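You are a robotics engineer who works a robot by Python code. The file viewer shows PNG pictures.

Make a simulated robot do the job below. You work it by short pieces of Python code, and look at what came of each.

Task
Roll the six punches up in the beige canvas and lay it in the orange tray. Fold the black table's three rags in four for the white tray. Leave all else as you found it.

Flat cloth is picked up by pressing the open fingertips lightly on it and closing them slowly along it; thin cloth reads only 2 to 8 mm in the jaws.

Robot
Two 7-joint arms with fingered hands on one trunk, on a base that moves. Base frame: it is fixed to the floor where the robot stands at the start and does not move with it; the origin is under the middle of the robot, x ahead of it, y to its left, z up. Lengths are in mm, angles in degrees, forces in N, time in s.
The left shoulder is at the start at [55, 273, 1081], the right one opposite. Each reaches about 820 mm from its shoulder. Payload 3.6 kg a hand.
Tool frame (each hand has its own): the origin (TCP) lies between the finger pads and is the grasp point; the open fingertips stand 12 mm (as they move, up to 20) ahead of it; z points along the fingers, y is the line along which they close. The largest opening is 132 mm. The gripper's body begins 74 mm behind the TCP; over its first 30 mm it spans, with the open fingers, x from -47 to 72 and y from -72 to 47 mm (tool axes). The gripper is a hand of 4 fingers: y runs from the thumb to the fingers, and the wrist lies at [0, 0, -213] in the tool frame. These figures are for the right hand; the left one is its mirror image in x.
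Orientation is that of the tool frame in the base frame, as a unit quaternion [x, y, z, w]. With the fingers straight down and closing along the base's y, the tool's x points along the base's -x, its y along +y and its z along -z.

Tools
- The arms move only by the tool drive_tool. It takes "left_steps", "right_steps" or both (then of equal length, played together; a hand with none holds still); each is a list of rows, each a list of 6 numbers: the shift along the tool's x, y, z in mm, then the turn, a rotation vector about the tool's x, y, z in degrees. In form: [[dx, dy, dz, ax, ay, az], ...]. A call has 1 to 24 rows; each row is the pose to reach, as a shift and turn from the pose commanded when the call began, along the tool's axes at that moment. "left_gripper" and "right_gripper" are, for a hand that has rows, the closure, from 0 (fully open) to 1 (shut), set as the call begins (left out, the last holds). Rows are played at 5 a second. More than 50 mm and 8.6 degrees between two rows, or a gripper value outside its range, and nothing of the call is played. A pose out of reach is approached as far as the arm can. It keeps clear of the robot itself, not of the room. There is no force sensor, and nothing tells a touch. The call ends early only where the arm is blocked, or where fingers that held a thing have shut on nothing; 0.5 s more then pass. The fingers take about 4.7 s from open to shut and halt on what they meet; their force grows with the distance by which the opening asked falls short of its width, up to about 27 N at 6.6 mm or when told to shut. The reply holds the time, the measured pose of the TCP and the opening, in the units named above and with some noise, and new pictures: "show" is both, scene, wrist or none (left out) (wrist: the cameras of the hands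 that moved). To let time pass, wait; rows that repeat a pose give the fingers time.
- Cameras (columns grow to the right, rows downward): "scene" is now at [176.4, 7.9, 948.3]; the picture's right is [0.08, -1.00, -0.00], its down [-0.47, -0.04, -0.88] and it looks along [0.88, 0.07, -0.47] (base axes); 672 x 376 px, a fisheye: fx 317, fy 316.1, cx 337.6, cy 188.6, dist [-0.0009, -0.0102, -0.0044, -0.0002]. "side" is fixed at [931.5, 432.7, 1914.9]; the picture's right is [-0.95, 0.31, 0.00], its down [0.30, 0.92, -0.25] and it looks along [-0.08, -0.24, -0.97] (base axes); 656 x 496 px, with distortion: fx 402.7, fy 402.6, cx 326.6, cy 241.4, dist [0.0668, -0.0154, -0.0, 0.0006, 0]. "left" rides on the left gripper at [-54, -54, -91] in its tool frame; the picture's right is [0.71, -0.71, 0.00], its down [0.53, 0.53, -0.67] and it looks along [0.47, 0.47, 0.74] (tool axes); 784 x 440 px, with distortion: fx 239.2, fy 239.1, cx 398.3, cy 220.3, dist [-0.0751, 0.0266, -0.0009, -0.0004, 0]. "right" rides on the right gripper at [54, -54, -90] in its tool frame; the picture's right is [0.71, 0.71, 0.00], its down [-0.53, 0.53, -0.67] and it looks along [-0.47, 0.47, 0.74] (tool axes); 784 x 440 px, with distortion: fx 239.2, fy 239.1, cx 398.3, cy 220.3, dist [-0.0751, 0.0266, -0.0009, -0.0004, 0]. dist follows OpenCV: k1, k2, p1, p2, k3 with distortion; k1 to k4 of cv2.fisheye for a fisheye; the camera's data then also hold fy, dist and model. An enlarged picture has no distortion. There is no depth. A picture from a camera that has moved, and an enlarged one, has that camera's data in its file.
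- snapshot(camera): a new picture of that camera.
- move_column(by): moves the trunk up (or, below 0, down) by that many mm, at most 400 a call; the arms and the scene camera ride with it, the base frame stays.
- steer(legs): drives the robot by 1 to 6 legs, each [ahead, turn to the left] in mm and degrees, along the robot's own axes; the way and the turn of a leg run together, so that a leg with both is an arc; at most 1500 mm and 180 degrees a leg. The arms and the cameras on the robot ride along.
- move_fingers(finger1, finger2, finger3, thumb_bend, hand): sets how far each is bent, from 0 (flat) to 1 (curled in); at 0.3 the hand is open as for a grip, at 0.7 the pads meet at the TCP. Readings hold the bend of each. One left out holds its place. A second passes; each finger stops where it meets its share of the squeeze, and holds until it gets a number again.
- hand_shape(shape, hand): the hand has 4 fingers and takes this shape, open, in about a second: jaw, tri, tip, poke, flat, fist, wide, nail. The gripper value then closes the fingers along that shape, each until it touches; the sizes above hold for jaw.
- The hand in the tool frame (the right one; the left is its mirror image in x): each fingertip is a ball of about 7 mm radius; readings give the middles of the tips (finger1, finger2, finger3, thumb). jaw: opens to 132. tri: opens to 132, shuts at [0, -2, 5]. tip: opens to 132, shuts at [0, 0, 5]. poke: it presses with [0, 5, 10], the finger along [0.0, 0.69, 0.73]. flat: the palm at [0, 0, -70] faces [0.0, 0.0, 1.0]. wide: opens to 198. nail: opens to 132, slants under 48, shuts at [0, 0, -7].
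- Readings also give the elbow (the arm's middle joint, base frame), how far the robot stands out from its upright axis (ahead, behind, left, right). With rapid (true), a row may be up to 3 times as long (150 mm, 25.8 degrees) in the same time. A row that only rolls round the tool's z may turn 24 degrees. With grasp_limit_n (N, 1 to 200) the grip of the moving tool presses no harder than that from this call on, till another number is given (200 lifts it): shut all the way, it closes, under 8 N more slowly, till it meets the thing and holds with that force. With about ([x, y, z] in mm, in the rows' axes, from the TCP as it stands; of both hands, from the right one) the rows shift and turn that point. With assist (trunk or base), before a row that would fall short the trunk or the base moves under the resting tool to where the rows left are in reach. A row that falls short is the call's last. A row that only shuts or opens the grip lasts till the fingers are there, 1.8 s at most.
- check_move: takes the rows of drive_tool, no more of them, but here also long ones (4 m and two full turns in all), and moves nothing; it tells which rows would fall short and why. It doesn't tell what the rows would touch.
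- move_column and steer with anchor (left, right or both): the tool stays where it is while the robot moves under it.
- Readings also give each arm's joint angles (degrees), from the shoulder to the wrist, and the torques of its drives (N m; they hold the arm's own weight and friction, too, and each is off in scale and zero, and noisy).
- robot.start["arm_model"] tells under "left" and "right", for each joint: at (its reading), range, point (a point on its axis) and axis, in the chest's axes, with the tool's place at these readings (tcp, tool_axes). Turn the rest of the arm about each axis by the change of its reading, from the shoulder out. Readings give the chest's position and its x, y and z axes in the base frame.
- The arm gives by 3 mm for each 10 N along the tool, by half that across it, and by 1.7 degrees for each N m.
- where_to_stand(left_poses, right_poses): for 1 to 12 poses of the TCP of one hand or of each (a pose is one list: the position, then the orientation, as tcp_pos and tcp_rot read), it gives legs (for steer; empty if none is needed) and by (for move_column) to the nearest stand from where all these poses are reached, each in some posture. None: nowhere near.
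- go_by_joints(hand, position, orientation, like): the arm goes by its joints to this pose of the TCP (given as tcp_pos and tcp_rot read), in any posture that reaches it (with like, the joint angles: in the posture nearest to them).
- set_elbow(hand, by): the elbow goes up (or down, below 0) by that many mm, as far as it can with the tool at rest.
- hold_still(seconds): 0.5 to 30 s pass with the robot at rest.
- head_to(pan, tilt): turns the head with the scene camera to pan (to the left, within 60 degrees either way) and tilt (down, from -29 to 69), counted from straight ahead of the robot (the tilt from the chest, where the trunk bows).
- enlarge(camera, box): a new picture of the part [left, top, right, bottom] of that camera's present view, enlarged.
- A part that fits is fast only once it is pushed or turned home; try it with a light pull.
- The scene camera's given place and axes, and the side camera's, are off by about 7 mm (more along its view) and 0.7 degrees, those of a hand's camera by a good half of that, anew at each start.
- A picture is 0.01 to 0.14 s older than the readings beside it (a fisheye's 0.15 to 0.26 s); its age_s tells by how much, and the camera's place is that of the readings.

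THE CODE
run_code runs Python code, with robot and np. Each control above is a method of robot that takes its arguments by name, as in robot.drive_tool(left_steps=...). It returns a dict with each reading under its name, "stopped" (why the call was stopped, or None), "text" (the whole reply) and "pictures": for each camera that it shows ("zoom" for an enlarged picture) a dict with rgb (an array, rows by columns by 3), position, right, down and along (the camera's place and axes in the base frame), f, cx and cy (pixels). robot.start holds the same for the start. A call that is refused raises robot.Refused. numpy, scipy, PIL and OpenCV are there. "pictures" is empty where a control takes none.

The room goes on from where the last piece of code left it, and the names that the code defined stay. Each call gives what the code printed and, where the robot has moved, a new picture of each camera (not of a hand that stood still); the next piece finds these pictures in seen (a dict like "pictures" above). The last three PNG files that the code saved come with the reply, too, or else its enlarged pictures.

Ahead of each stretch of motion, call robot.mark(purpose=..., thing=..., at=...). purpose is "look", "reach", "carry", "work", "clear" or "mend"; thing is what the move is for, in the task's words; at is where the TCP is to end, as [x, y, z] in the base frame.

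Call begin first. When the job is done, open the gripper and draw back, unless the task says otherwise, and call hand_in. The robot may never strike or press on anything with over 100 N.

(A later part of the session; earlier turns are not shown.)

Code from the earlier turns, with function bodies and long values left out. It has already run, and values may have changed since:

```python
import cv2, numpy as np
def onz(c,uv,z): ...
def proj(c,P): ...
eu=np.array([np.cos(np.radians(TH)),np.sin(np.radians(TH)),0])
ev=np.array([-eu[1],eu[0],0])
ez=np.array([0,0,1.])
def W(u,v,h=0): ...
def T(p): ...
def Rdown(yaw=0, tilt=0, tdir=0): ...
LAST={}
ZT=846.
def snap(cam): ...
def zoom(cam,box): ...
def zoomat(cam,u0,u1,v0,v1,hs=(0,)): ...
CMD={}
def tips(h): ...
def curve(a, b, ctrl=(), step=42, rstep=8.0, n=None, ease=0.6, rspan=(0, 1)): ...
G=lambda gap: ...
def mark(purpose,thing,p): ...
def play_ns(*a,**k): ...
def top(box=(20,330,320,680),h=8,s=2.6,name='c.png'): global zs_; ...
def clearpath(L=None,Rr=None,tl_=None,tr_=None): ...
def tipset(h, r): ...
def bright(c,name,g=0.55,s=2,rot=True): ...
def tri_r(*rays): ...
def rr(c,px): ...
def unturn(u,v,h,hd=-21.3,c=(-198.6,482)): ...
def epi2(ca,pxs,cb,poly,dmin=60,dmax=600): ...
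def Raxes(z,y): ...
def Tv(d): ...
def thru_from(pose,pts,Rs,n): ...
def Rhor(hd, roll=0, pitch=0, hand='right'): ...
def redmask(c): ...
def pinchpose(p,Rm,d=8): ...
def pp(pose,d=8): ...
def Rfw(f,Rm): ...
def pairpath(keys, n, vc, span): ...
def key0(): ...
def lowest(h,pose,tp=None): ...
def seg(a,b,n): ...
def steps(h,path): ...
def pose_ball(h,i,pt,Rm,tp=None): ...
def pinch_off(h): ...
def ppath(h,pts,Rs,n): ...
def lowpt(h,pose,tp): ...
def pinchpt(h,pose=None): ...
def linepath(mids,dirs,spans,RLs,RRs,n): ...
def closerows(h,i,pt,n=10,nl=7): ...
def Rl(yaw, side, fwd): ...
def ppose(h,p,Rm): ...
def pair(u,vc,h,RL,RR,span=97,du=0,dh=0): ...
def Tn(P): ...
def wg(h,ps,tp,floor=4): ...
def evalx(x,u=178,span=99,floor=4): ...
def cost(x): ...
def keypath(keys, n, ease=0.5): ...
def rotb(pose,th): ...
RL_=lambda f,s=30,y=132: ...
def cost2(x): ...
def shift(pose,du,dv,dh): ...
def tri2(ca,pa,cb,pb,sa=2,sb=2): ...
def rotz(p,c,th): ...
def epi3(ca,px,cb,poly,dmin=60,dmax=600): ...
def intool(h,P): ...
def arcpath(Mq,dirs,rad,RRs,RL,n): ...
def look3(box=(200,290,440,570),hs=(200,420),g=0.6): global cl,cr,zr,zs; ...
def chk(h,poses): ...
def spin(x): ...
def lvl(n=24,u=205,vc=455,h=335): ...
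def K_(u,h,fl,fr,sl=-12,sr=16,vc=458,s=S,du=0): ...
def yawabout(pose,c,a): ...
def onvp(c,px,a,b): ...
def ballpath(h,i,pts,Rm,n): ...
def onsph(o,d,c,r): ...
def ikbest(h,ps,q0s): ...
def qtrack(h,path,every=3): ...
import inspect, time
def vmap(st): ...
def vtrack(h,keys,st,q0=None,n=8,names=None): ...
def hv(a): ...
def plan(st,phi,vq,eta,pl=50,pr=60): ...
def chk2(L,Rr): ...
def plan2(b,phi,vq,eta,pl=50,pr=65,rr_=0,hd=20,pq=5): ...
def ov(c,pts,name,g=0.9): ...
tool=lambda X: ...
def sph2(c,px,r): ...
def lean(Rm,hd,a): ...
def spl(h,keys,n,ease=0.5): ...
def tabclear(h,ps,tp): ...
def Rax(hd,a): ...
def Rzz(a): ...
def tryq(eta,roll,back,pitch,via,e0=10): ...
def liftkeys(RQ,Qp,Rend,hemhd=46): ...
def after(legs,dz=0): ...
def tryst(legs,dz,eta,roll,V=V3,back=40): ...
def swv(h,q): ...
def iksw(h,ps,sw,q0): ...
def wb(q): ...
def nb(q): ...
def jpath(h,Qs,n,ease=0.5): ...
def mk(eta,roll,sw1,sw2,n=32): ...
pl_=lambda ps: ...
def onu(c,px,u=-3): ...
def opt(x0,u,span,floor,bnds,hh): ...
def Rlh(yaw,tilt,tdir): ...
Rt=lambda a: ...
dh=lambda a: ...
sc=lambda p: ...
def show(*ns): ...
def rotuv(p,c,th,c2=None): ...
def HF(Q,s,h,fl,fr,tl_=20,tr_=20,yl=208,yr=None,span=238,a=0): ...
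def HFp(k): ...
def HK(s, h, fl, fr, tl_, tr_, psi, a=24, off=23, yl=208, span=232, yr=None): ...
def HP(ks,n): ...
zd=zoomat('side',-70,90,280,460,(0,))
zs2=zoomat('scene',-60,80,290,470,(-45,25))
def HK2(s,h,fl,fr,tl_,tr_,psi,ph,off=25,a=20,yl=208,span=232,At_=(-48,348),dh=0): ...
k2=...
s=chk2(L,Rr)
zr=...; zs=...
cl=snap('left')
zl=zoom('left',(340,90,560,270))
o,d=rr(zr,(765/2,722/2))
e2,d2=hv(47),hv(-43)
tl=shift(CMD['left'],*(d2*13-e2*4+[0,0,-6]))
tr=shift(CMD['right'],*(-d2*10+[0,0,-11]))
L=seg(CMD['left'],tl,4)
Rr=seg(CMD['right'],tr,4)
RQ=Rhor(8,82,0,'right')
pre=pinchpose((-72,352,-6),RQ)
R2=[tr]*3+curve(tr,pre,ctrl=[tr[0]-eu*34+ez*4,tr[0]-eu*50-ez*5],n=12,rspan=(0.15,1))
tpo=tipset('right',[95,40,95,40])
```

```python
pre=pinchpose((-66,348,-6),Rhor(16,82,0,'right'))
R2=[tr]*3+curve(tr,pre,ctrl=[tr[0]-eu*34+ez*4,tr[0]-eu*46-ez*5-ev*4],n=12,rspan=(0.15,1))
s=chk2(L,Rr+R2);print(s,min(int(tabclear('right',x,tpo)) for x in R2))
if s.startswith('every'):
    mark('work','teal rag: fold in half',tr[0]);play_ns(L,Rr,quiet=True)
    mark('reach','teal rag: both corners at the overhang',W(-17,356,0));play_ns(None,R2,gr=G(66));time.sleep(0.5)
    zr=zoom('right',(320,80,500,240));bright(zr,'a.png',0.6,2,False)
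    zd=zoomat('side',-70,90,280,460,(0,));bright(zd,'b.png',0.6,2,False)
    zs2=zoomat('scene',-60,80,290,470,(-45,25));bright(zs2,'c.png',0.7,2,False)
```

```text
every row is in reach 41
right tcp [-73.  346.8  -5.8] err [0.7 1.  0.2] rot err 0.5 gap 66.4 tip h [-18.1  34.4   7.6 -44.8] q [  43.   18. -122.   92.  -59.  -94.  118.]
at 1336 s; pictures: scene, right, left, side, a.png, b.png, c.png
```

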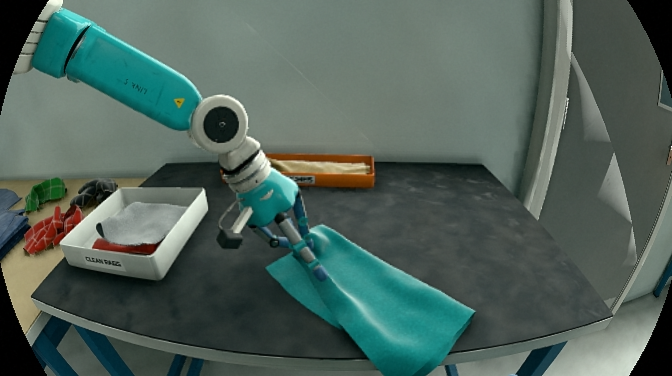

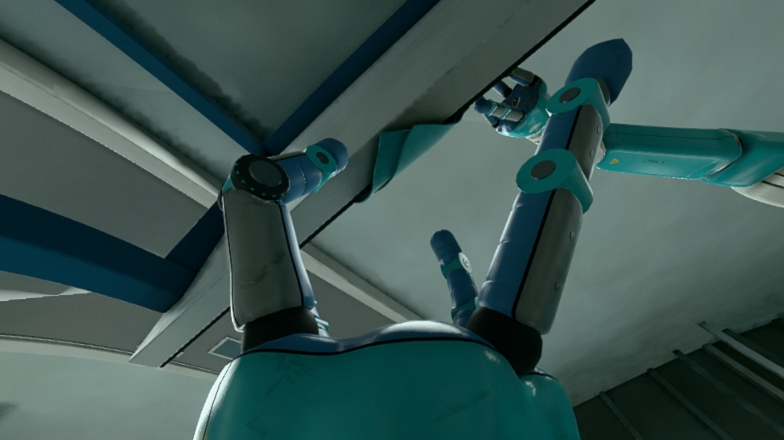

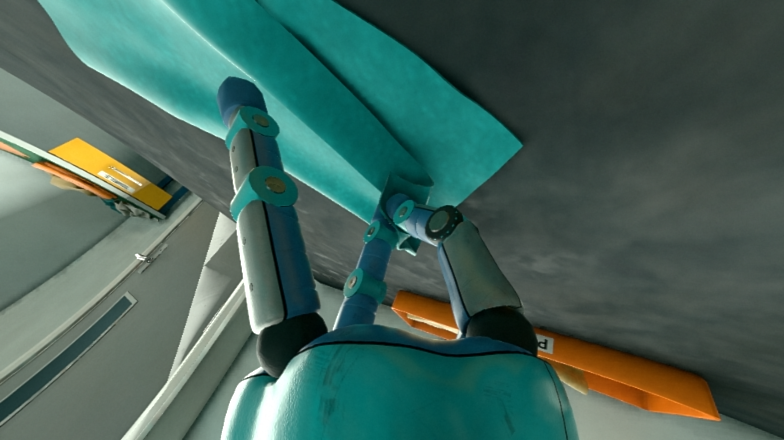

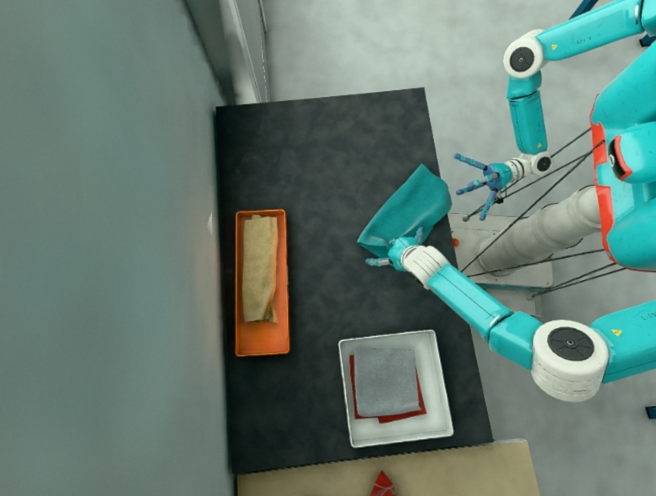

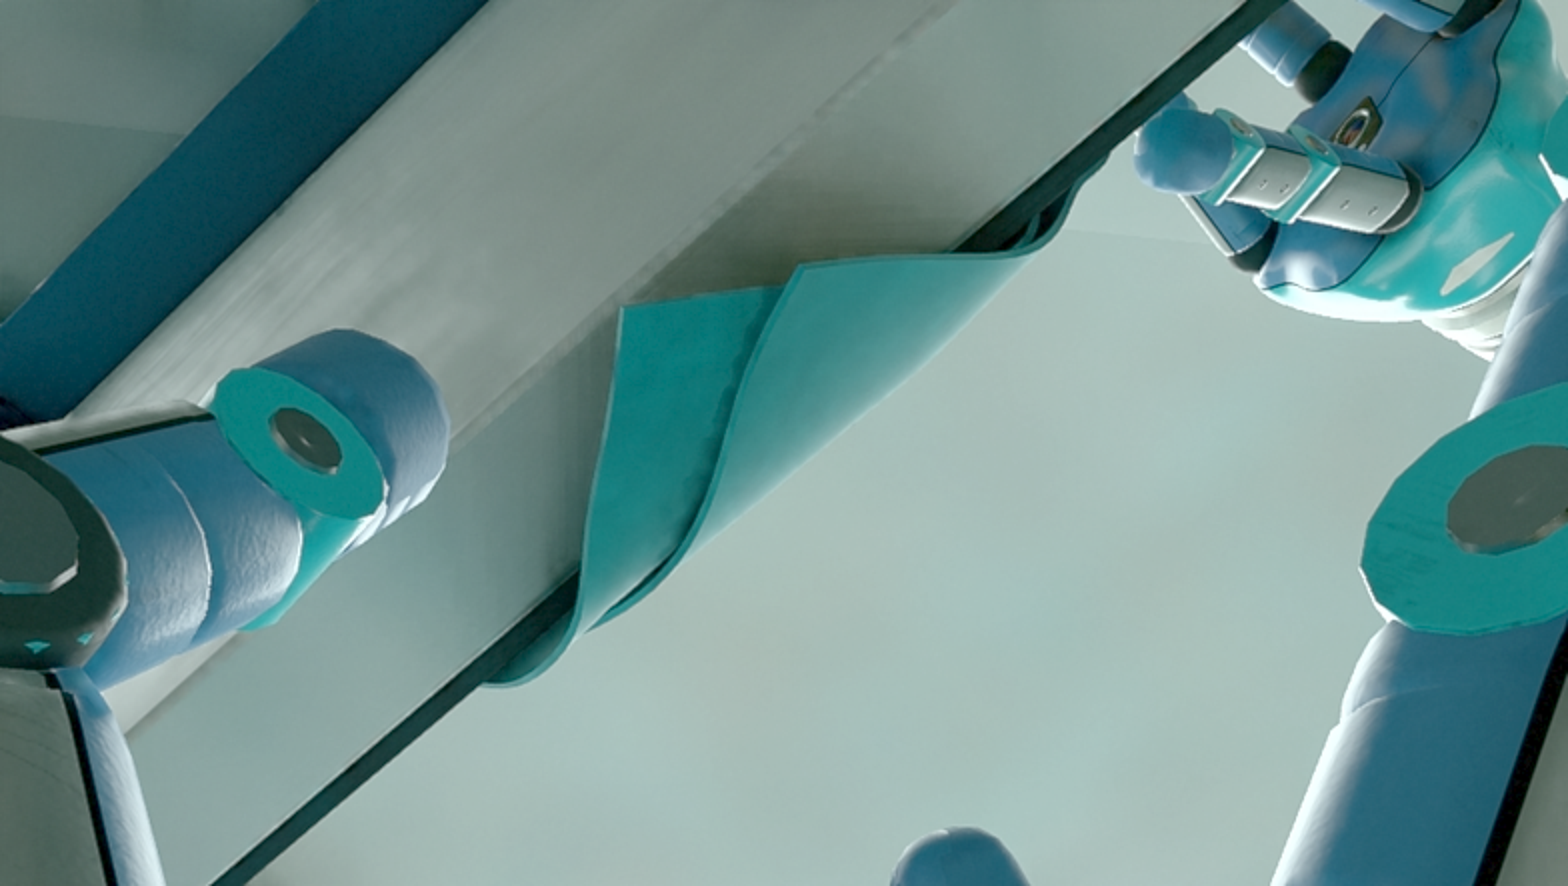

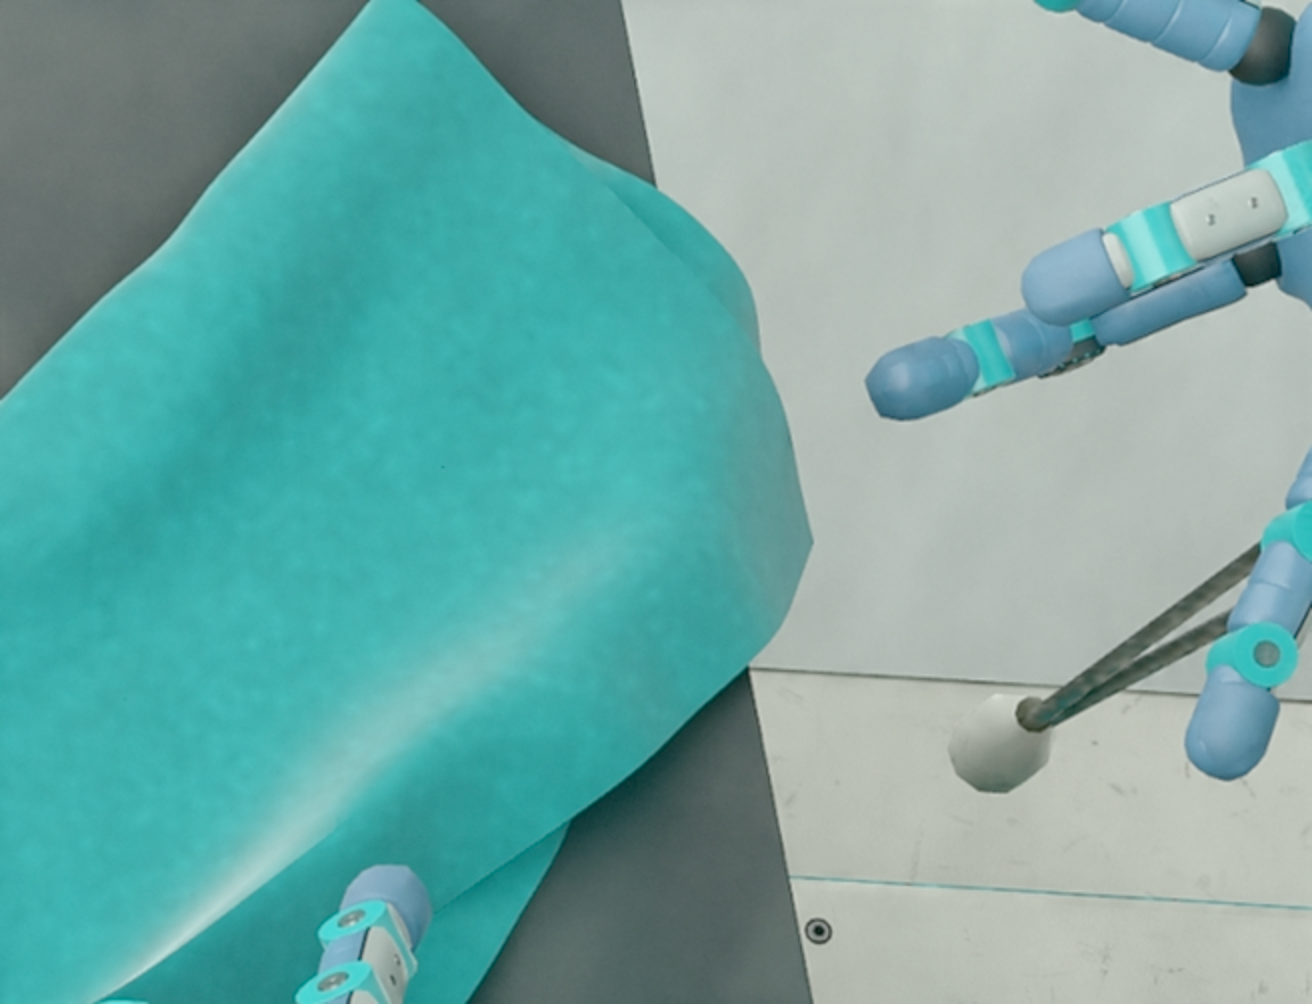

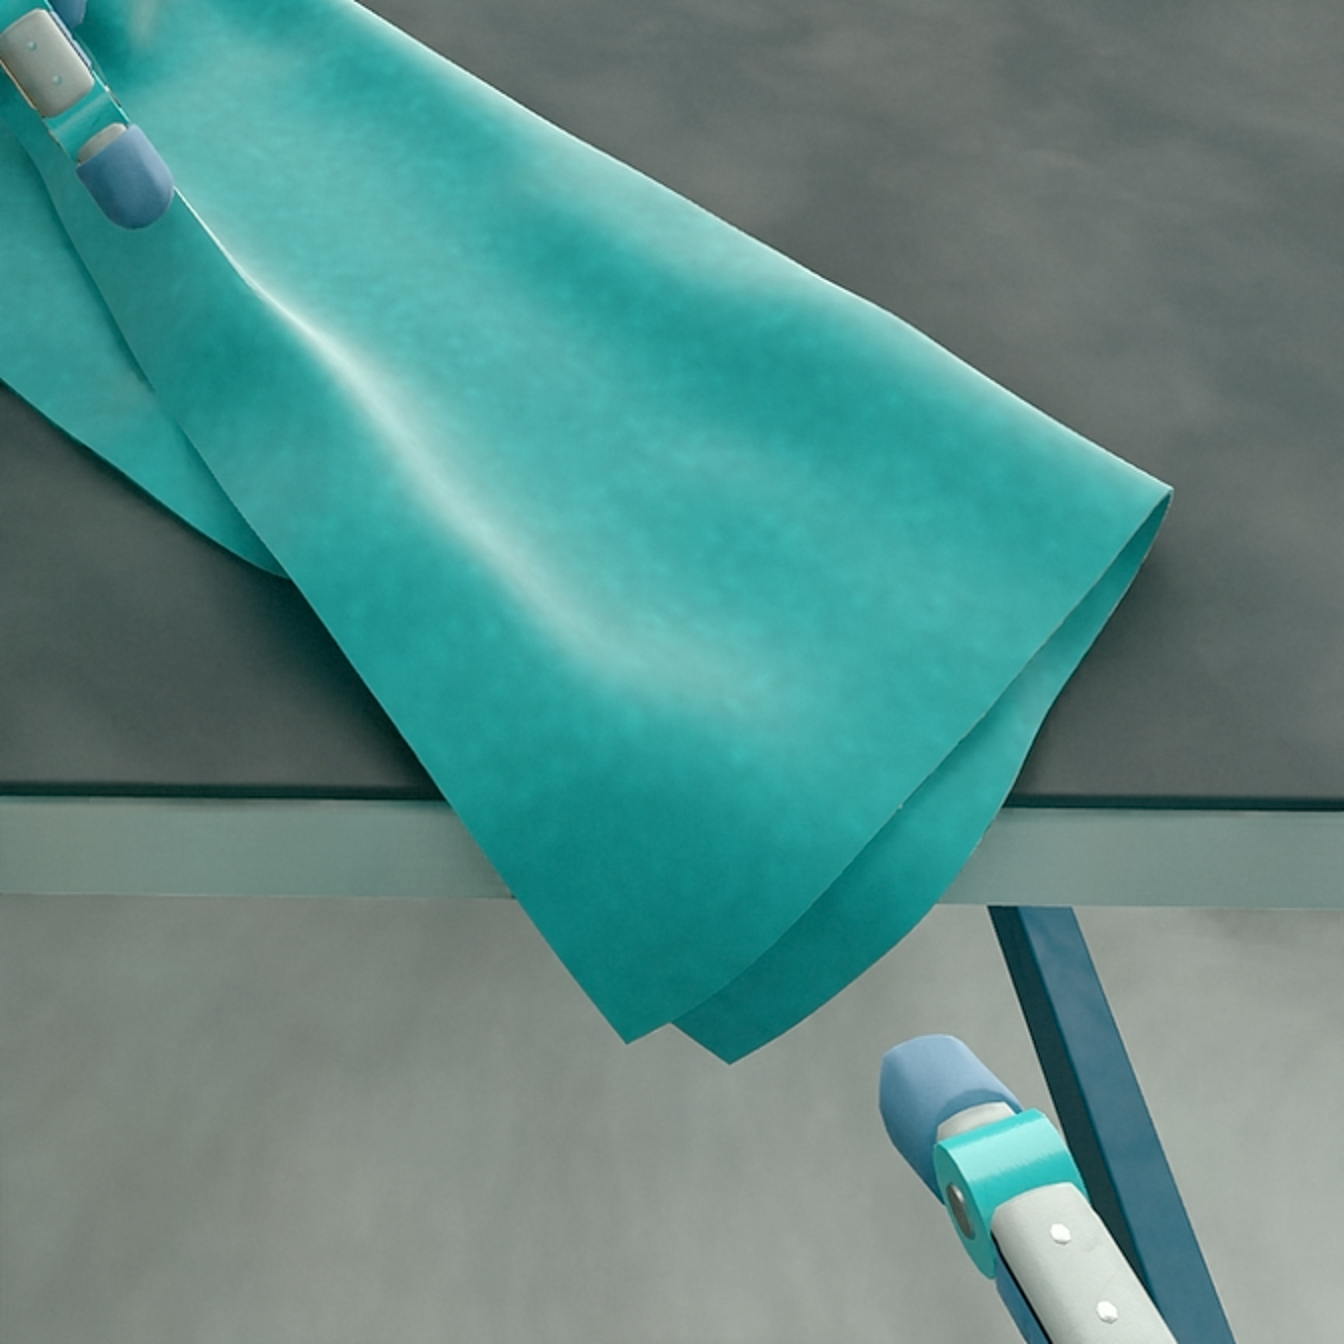

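```python
print('A',tri2(zr,(622,306),zs2,(729,1064)))
print('B',tri2(zr,(800,265),zs2,(627,1043)),tri2(zr,(800,265),zd,(813,543)),tri2(zs2,(627,1043),zd,(813,543)))
print('tips proj scene',(2*proj(zs2,tips('right')))[1].round(),'side',(2*proj(zd,tips('right')))[[1,3]].round().tolist(),T(tips('right')).round())
print('low side');epi2(zr,sc([(612,400),(597,480),(583,560),(575,625)]),zs2,sc([(729,1064),(830,1000),(920,925),(985,830),(1045,720),(1160,540)]),100,260)
print('top side');epi2(zr,sc([(760,340),(733,420),(712,490),(680,555),(630,600)]),zs2,sc([(627,1043),(700,1005),(800,915),(900,805),(1030,660),(1170,490)]),100,260)
print('top hem');epi2(zr,sc([(870,258),(950,255),(1020,255),(1060,225)]),zs2,sc([(627,1043),(520,905),(440,795),(290,580)]),100,260)
print('edge',[onu(zr,p,-3) for p in [(240,880),(520,665),(1020,225),(1280,10)]])
print('under',[onu(zr,p,-3) for p in [(130,735),(500,395),(940,5)]])
```

```text
A (array([-29.6, 361.8, -29.6]), [3.1, 3.1])
B (array([-31.8, 379.6, -20.5]), [3.0, 3.0]) (array([-27.9, 381. , -19.1]), [2.1, 2.1]) (array([-29.8, 376.6, -23.7]), [0.7, 0.7])
tips proj scene [ 896. 1126.] side [[1085.0, 306.0], [921.0, 402.0]] [[-105.  434.  -18.]
 [ -70.  353.   34.]
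 [ -55.  253.    8.]
 [ -66.  342.  -45.]]
low side
[306.0, 200.0] 0.3 [-31.  357.3 -23.6]
[298.5, 240.0] 0.3 [-29.6 349.7 -17.3]
[291.5, 280.0] 0.6 [-28.1 341.6 -10.3]
[287.5, 312.5] 0.2 [-25.7 334.5  -3.5]
top side
[380.0, 170.0] 0.9 [-31.8 374.2 -17.7]
[366.5, 210.0] 0.2 [-30.5 366.3 -12.1]
[356.0, 245.0] 0.1 [-27.8 359.   -6.1]
[340.0, 277.5] 0.6 [-23.9 350.3  -0.5]
[315.0, 300.0] 0.6 [-16.4 340.3   3.1]
top hem
[435.0, 129.0] 0.2 [-17.3 391.3 -11. ]
[475.0, 127.5] 0.2 [ -9.7 400.9  -1.3]
[510.0, 127.5] 0.3 [ -3.  410.    8.1]
[530.0, 112.5] 0.0 [  8.7 419.8  13.9]
edge [array([ -3. , 263.3,   2.2]), array([ -3. , 319.4,   5.6]), array([ -3. , 412. ,   4.8]), array([ -3. , 453. ,   5.8])]
under [array([ -3. , 272.7, -25.4]), array([ -3. , 344.8, -25.3]), array([ -3. , 416.9, -23.9])]
at 1336 s; pictures: none, as the robot has not moved
```

```python
top((-80,290,200,640),8,2.6,'a.png');print(pinchpt('left'))
zs=zoomat('scene',-70,260,250,600,(-30,60));bright(zs,'b.png',0.7,2,False)
cl=snap('left');bright(cl,'c.png',0.7,2,False)
```

```text
[164.8 488.6  40.1]
at 1336 s; pictures: a.png, b.png, c.png
```

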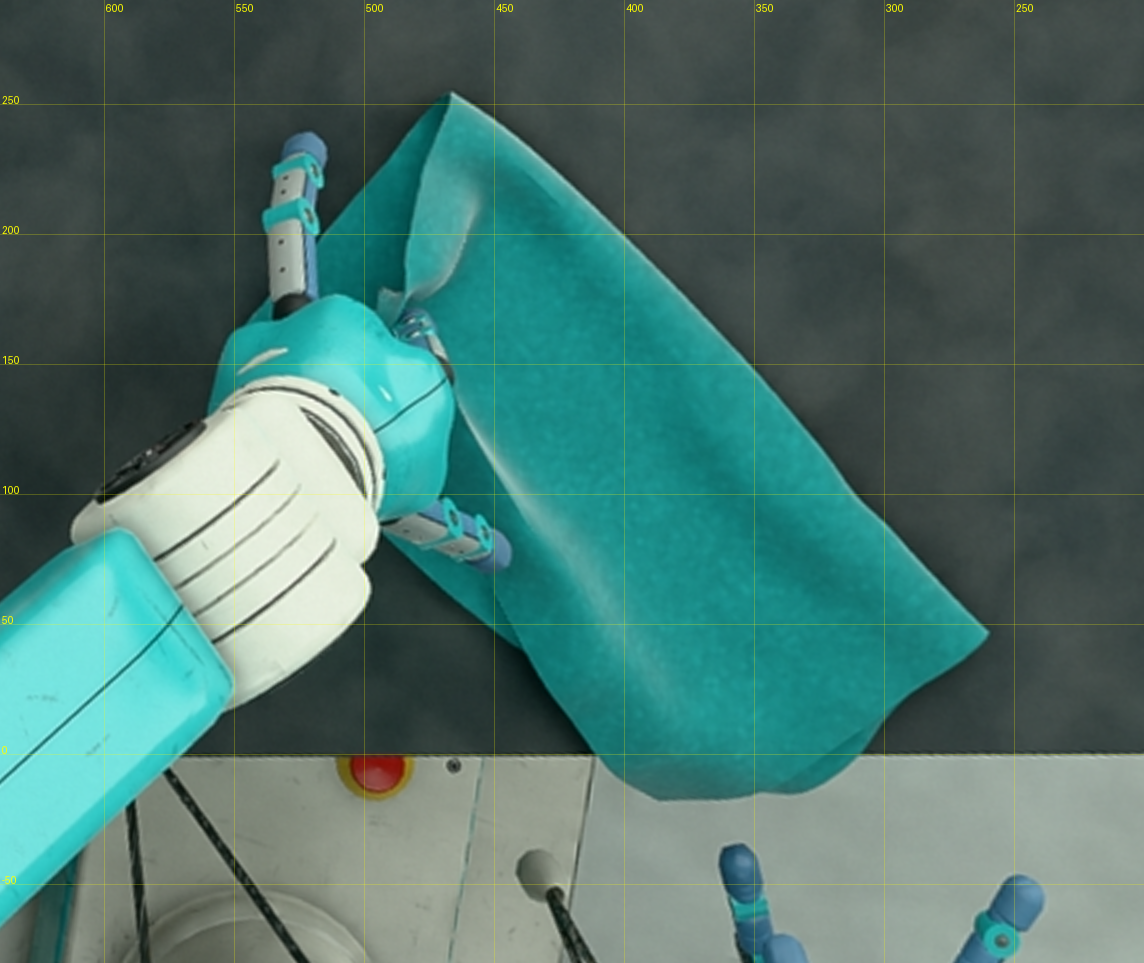

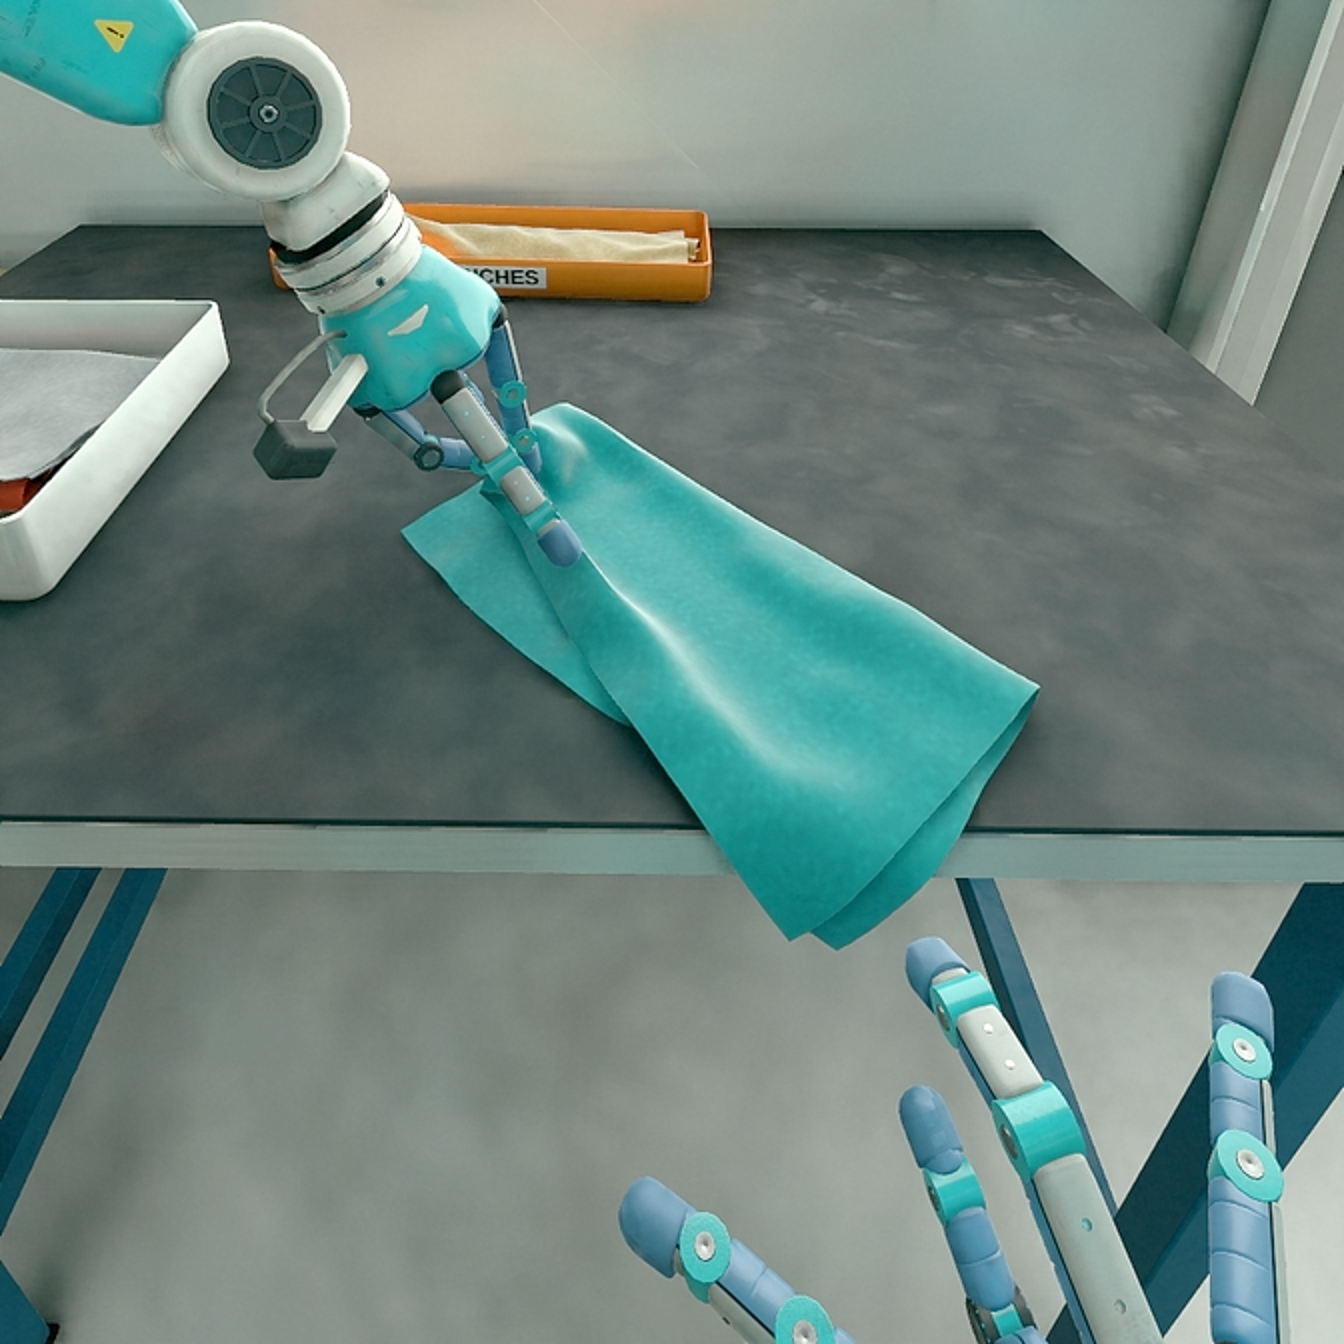

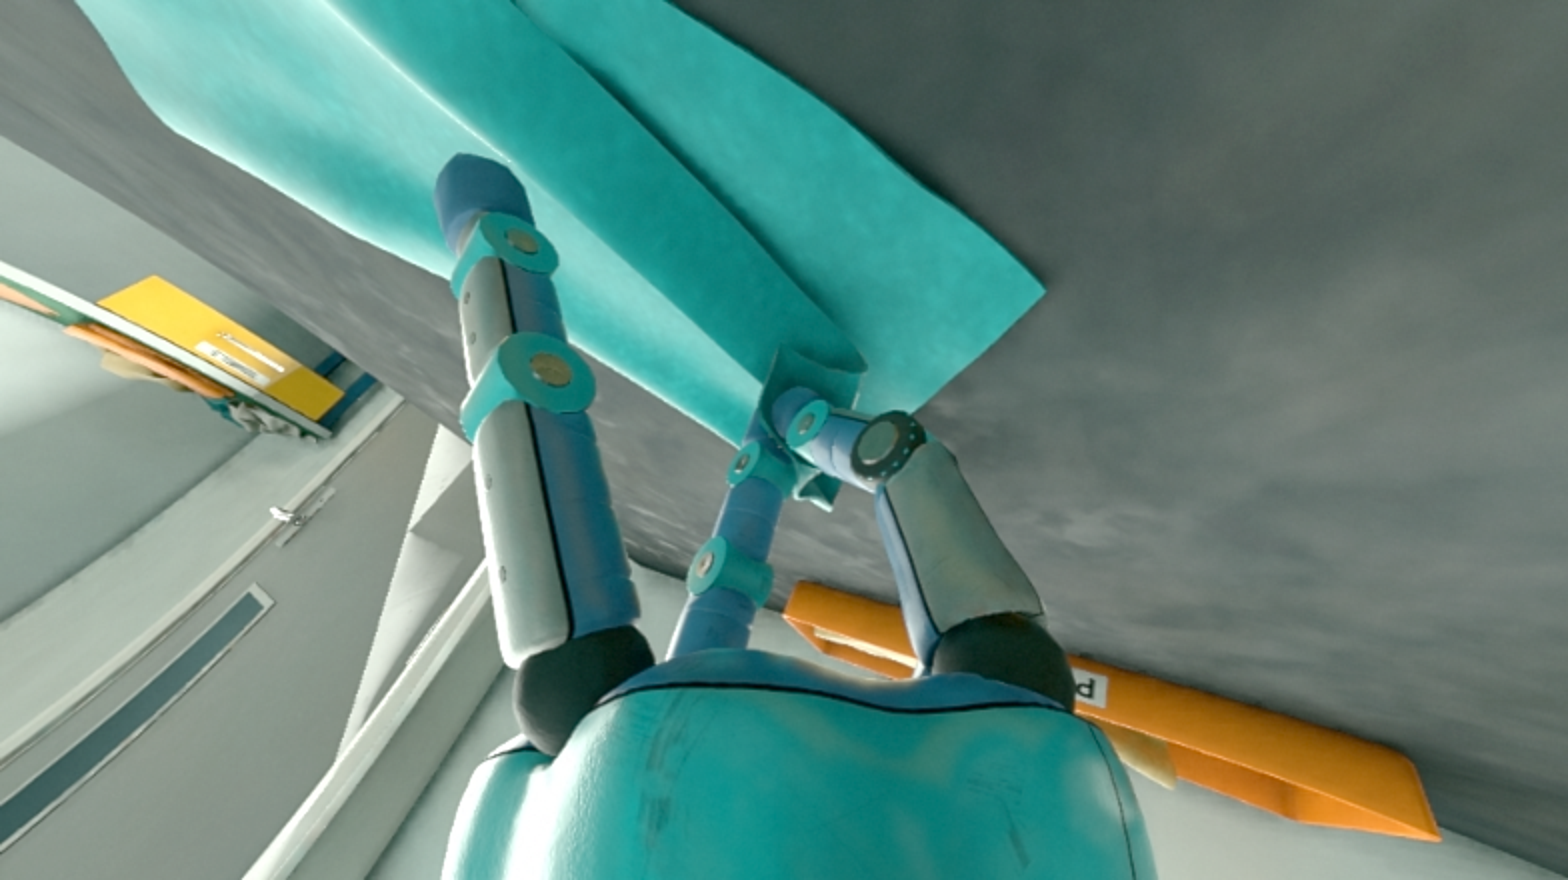

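```python
tl=shift(CMD['left'],*(-hv(52)*20+[0,0,-6]))
L=seg(CMD['left'],tl,6);print(chk2(L,None),lowest('left',tl))
mark('mend','teal rag: bring the upper corner over the lower',tl[0]);play_ns(L,None);time.sleep(0.3)
zr=zoom('right',(320,80,500,240));bright(zr,'a.png',0.6,2,False)
zs=zoomat('scene',-70,260,250,600,(-30,60));bright(zs,'b.png',0.7,2,False)
```

```text
every row is in reach [44. 33. 30. 35.]
left tcp [151.2 478.7  39.4] err [ 0.9  0.5 -0. ] rot err 0.4 gap 0.0 tip h [44.5 32.9 29.6 35.3] q [  84.   40. -113.   83.  -72.   22.  172.]
at 1338 s; pictures: scene, left, side, a.png, b.png
```

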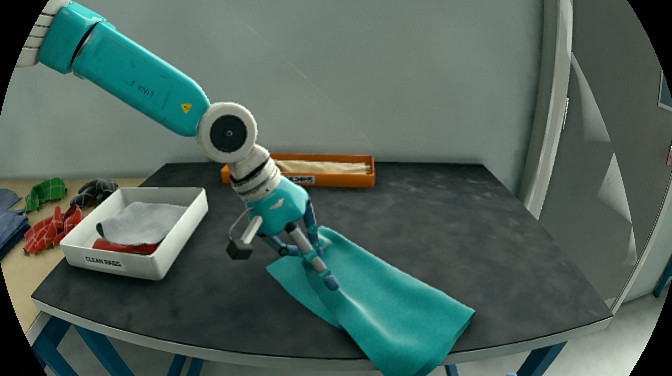

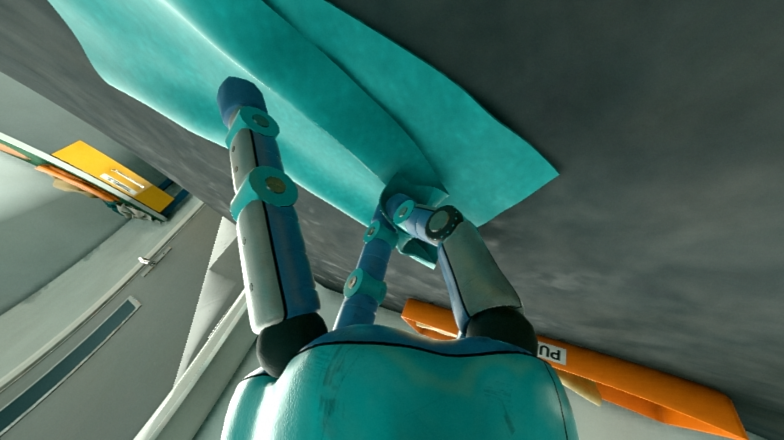

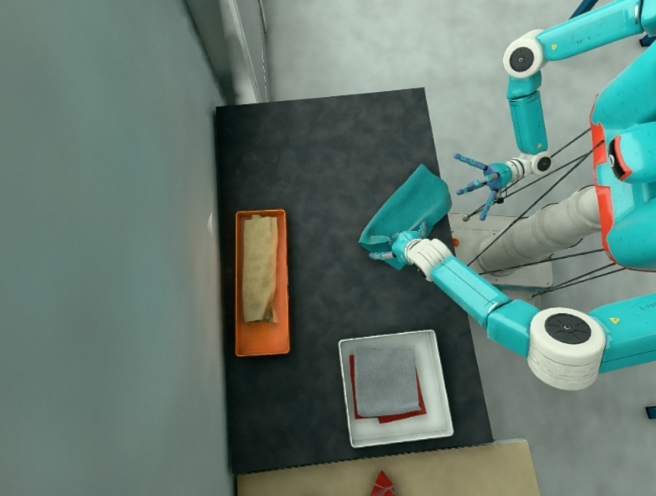

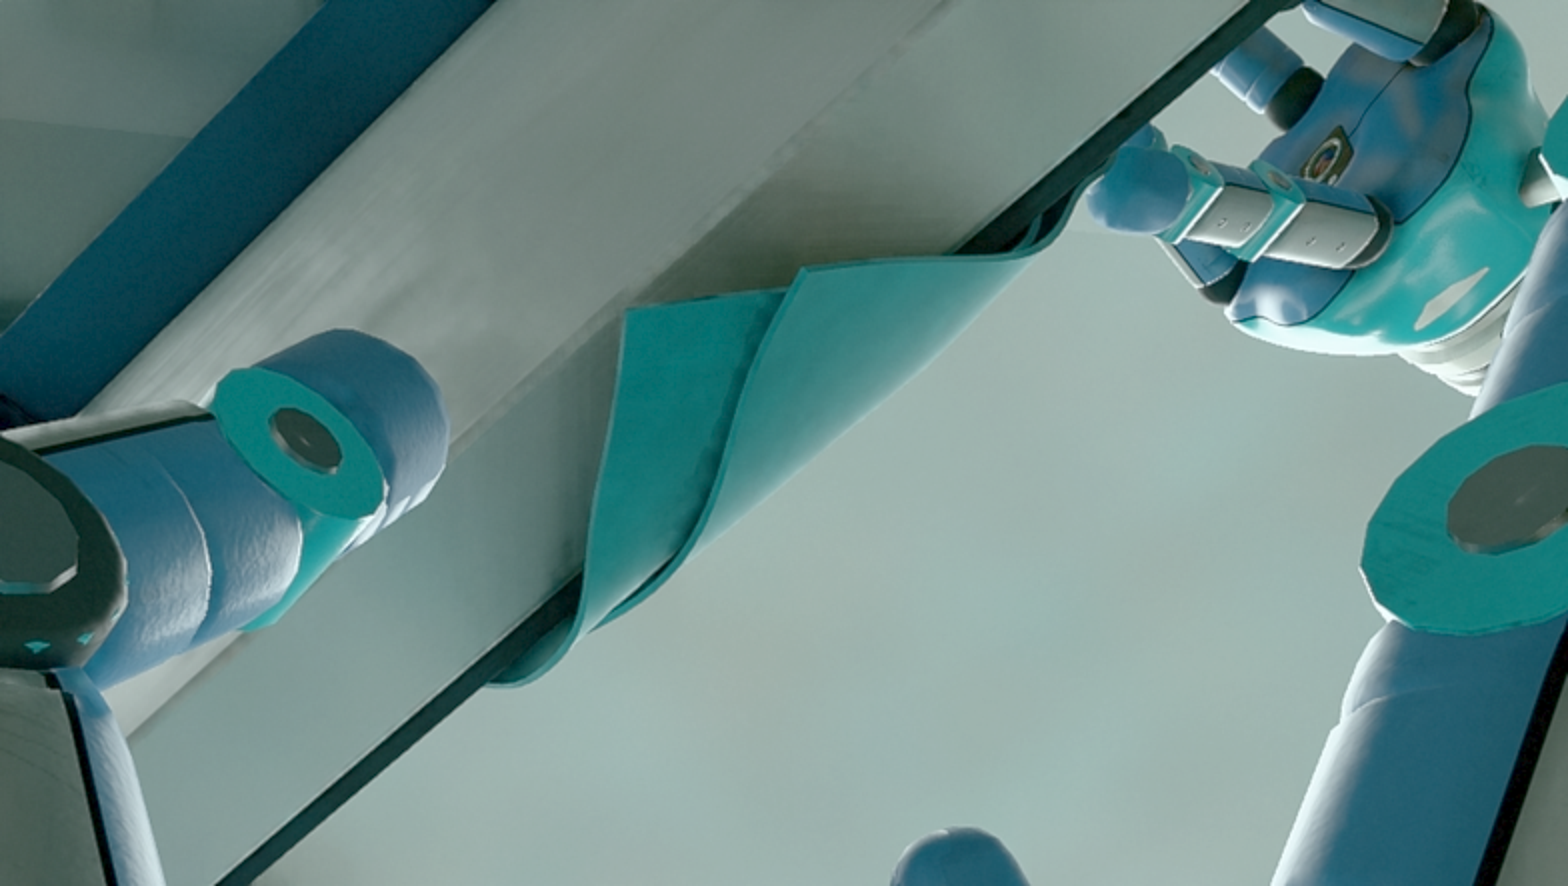

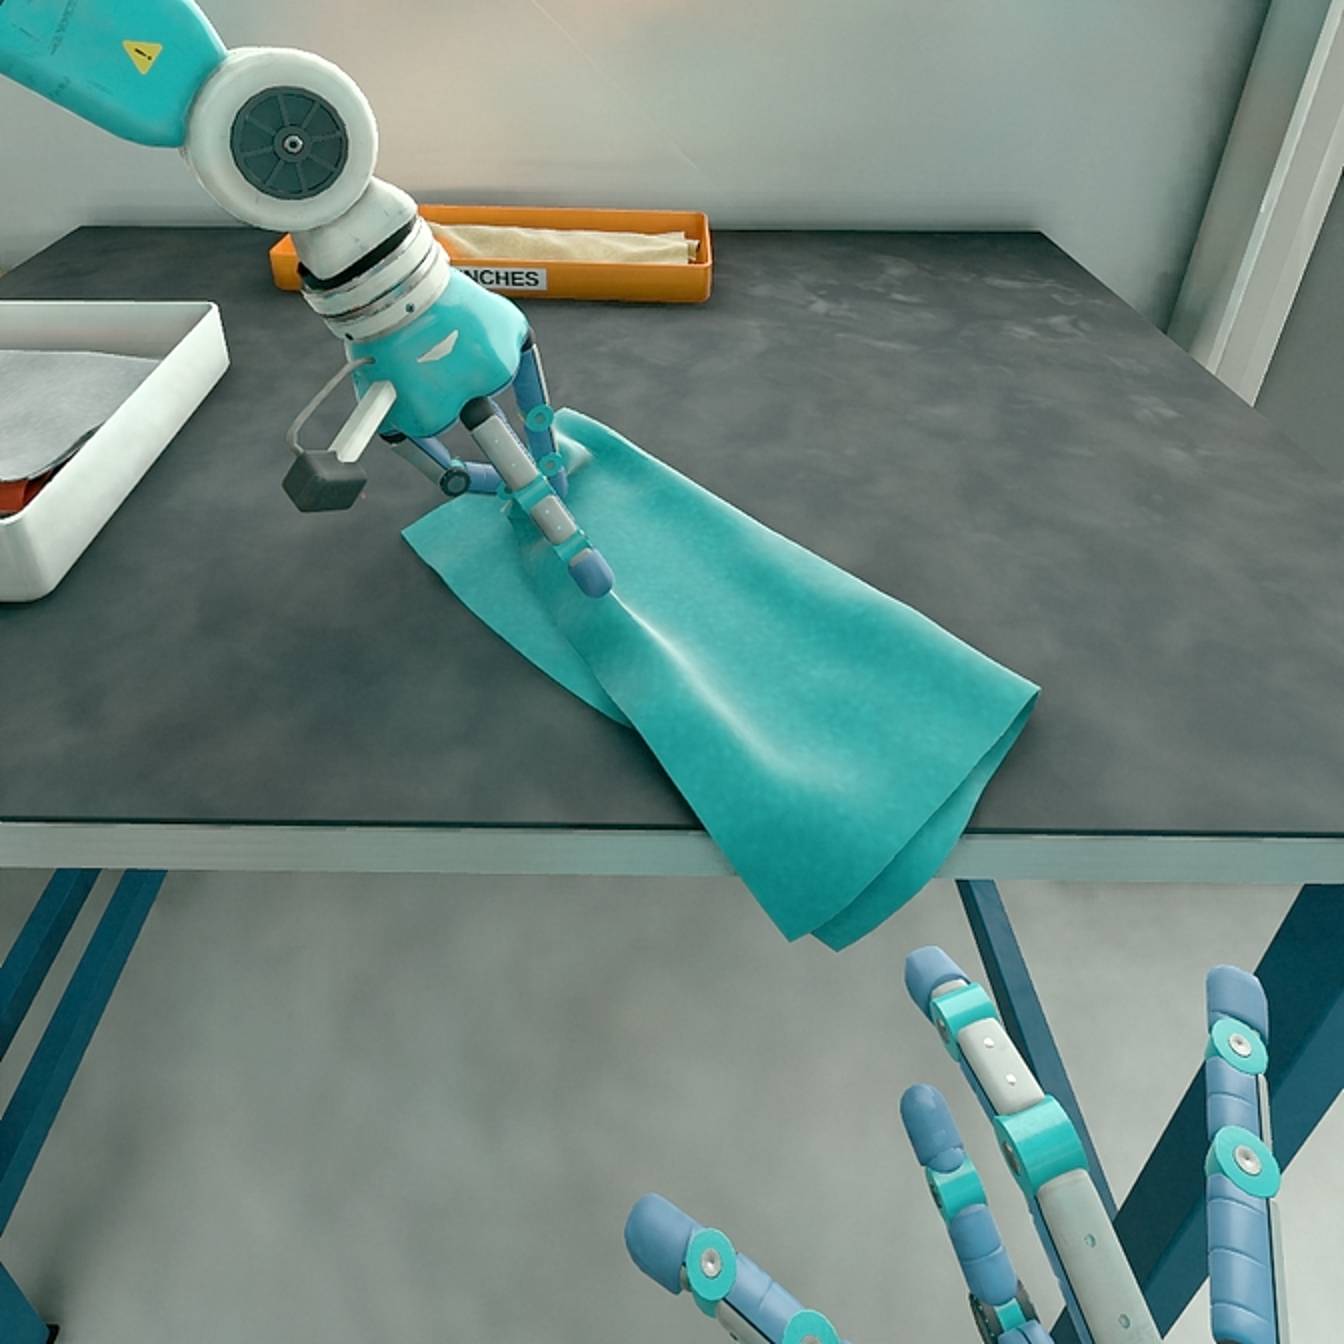

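```python
tp24=tipset('left',[95,19,95,19])
a0=CMD['left'];a1=shift(a0,3,14,3)
Rp=Rdown(160,3,-70);pp=(W(30,373,36)-Rp.apply([0,0,5.5]),Rp)
L=[a0,shift(a0,1,3,0),shift(a0,2,8,1),a1]+curve(a1,pp,ctrl=[a1[0]+ez*55+ev*22,pp[0]+ez*70],n=17,rspan=(0.2,0.9),ease=0.3)
s=chk2(L+[shift(pp,0,0,-26),shift(pp,-18,-3,-26)],None);print(s,steps('left',L),clearpath(L+[shift(pp,-18,-3,-26)],None,tp24)[-6:],lowest('left',pp,tp24))
if s.startswith('every'):
    mark('mend','teal rag: bring the upper corner over the lower',shift(pp,0,0,-24)[0]);play_ns(L,None,gl=G(24));time.sleep(0.3)
    print(T(tips('left')).round(1),LAST['left_joint torques'])
    zs=zoomat('scene',-70,260,250,600,(-30,60));bright(zs,'a.png',0.7,2,False)
    zr=zoom('right',(320,60,540,240));bright(zr,'b.png',0.6,2,False)
    zl=zoom('left',(280,90,520,290));bright(zl,'c.png',0.7,2,False)
```

```text
every row is in reach (np.float64(18.5), np.float64(3.9)) [70, 64, 58, 51, 41, 30] [47. 37. 53. 35.]
left tcp [ 30.9 373.2  40.5] err [ 1.  -0.1 -1. ] rot err 0.3 gap 25.2 tip h [48.3 36.5 53.3 34.3] q [ 103.    9. -125.   80.  -65.   38.  156.]
[[-58.6 405.4  48.3]
 [ 24.  354.6  36.5]
 [121.5 341.4  53.3]
 [ 37.2 391.   34.3]] [18.63, 6.71, 4.17, -2.1, -0.16, 0.03, 0.22]
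at 1343 s; pictures: scene, left, side, a.png, b.png, c.png
```

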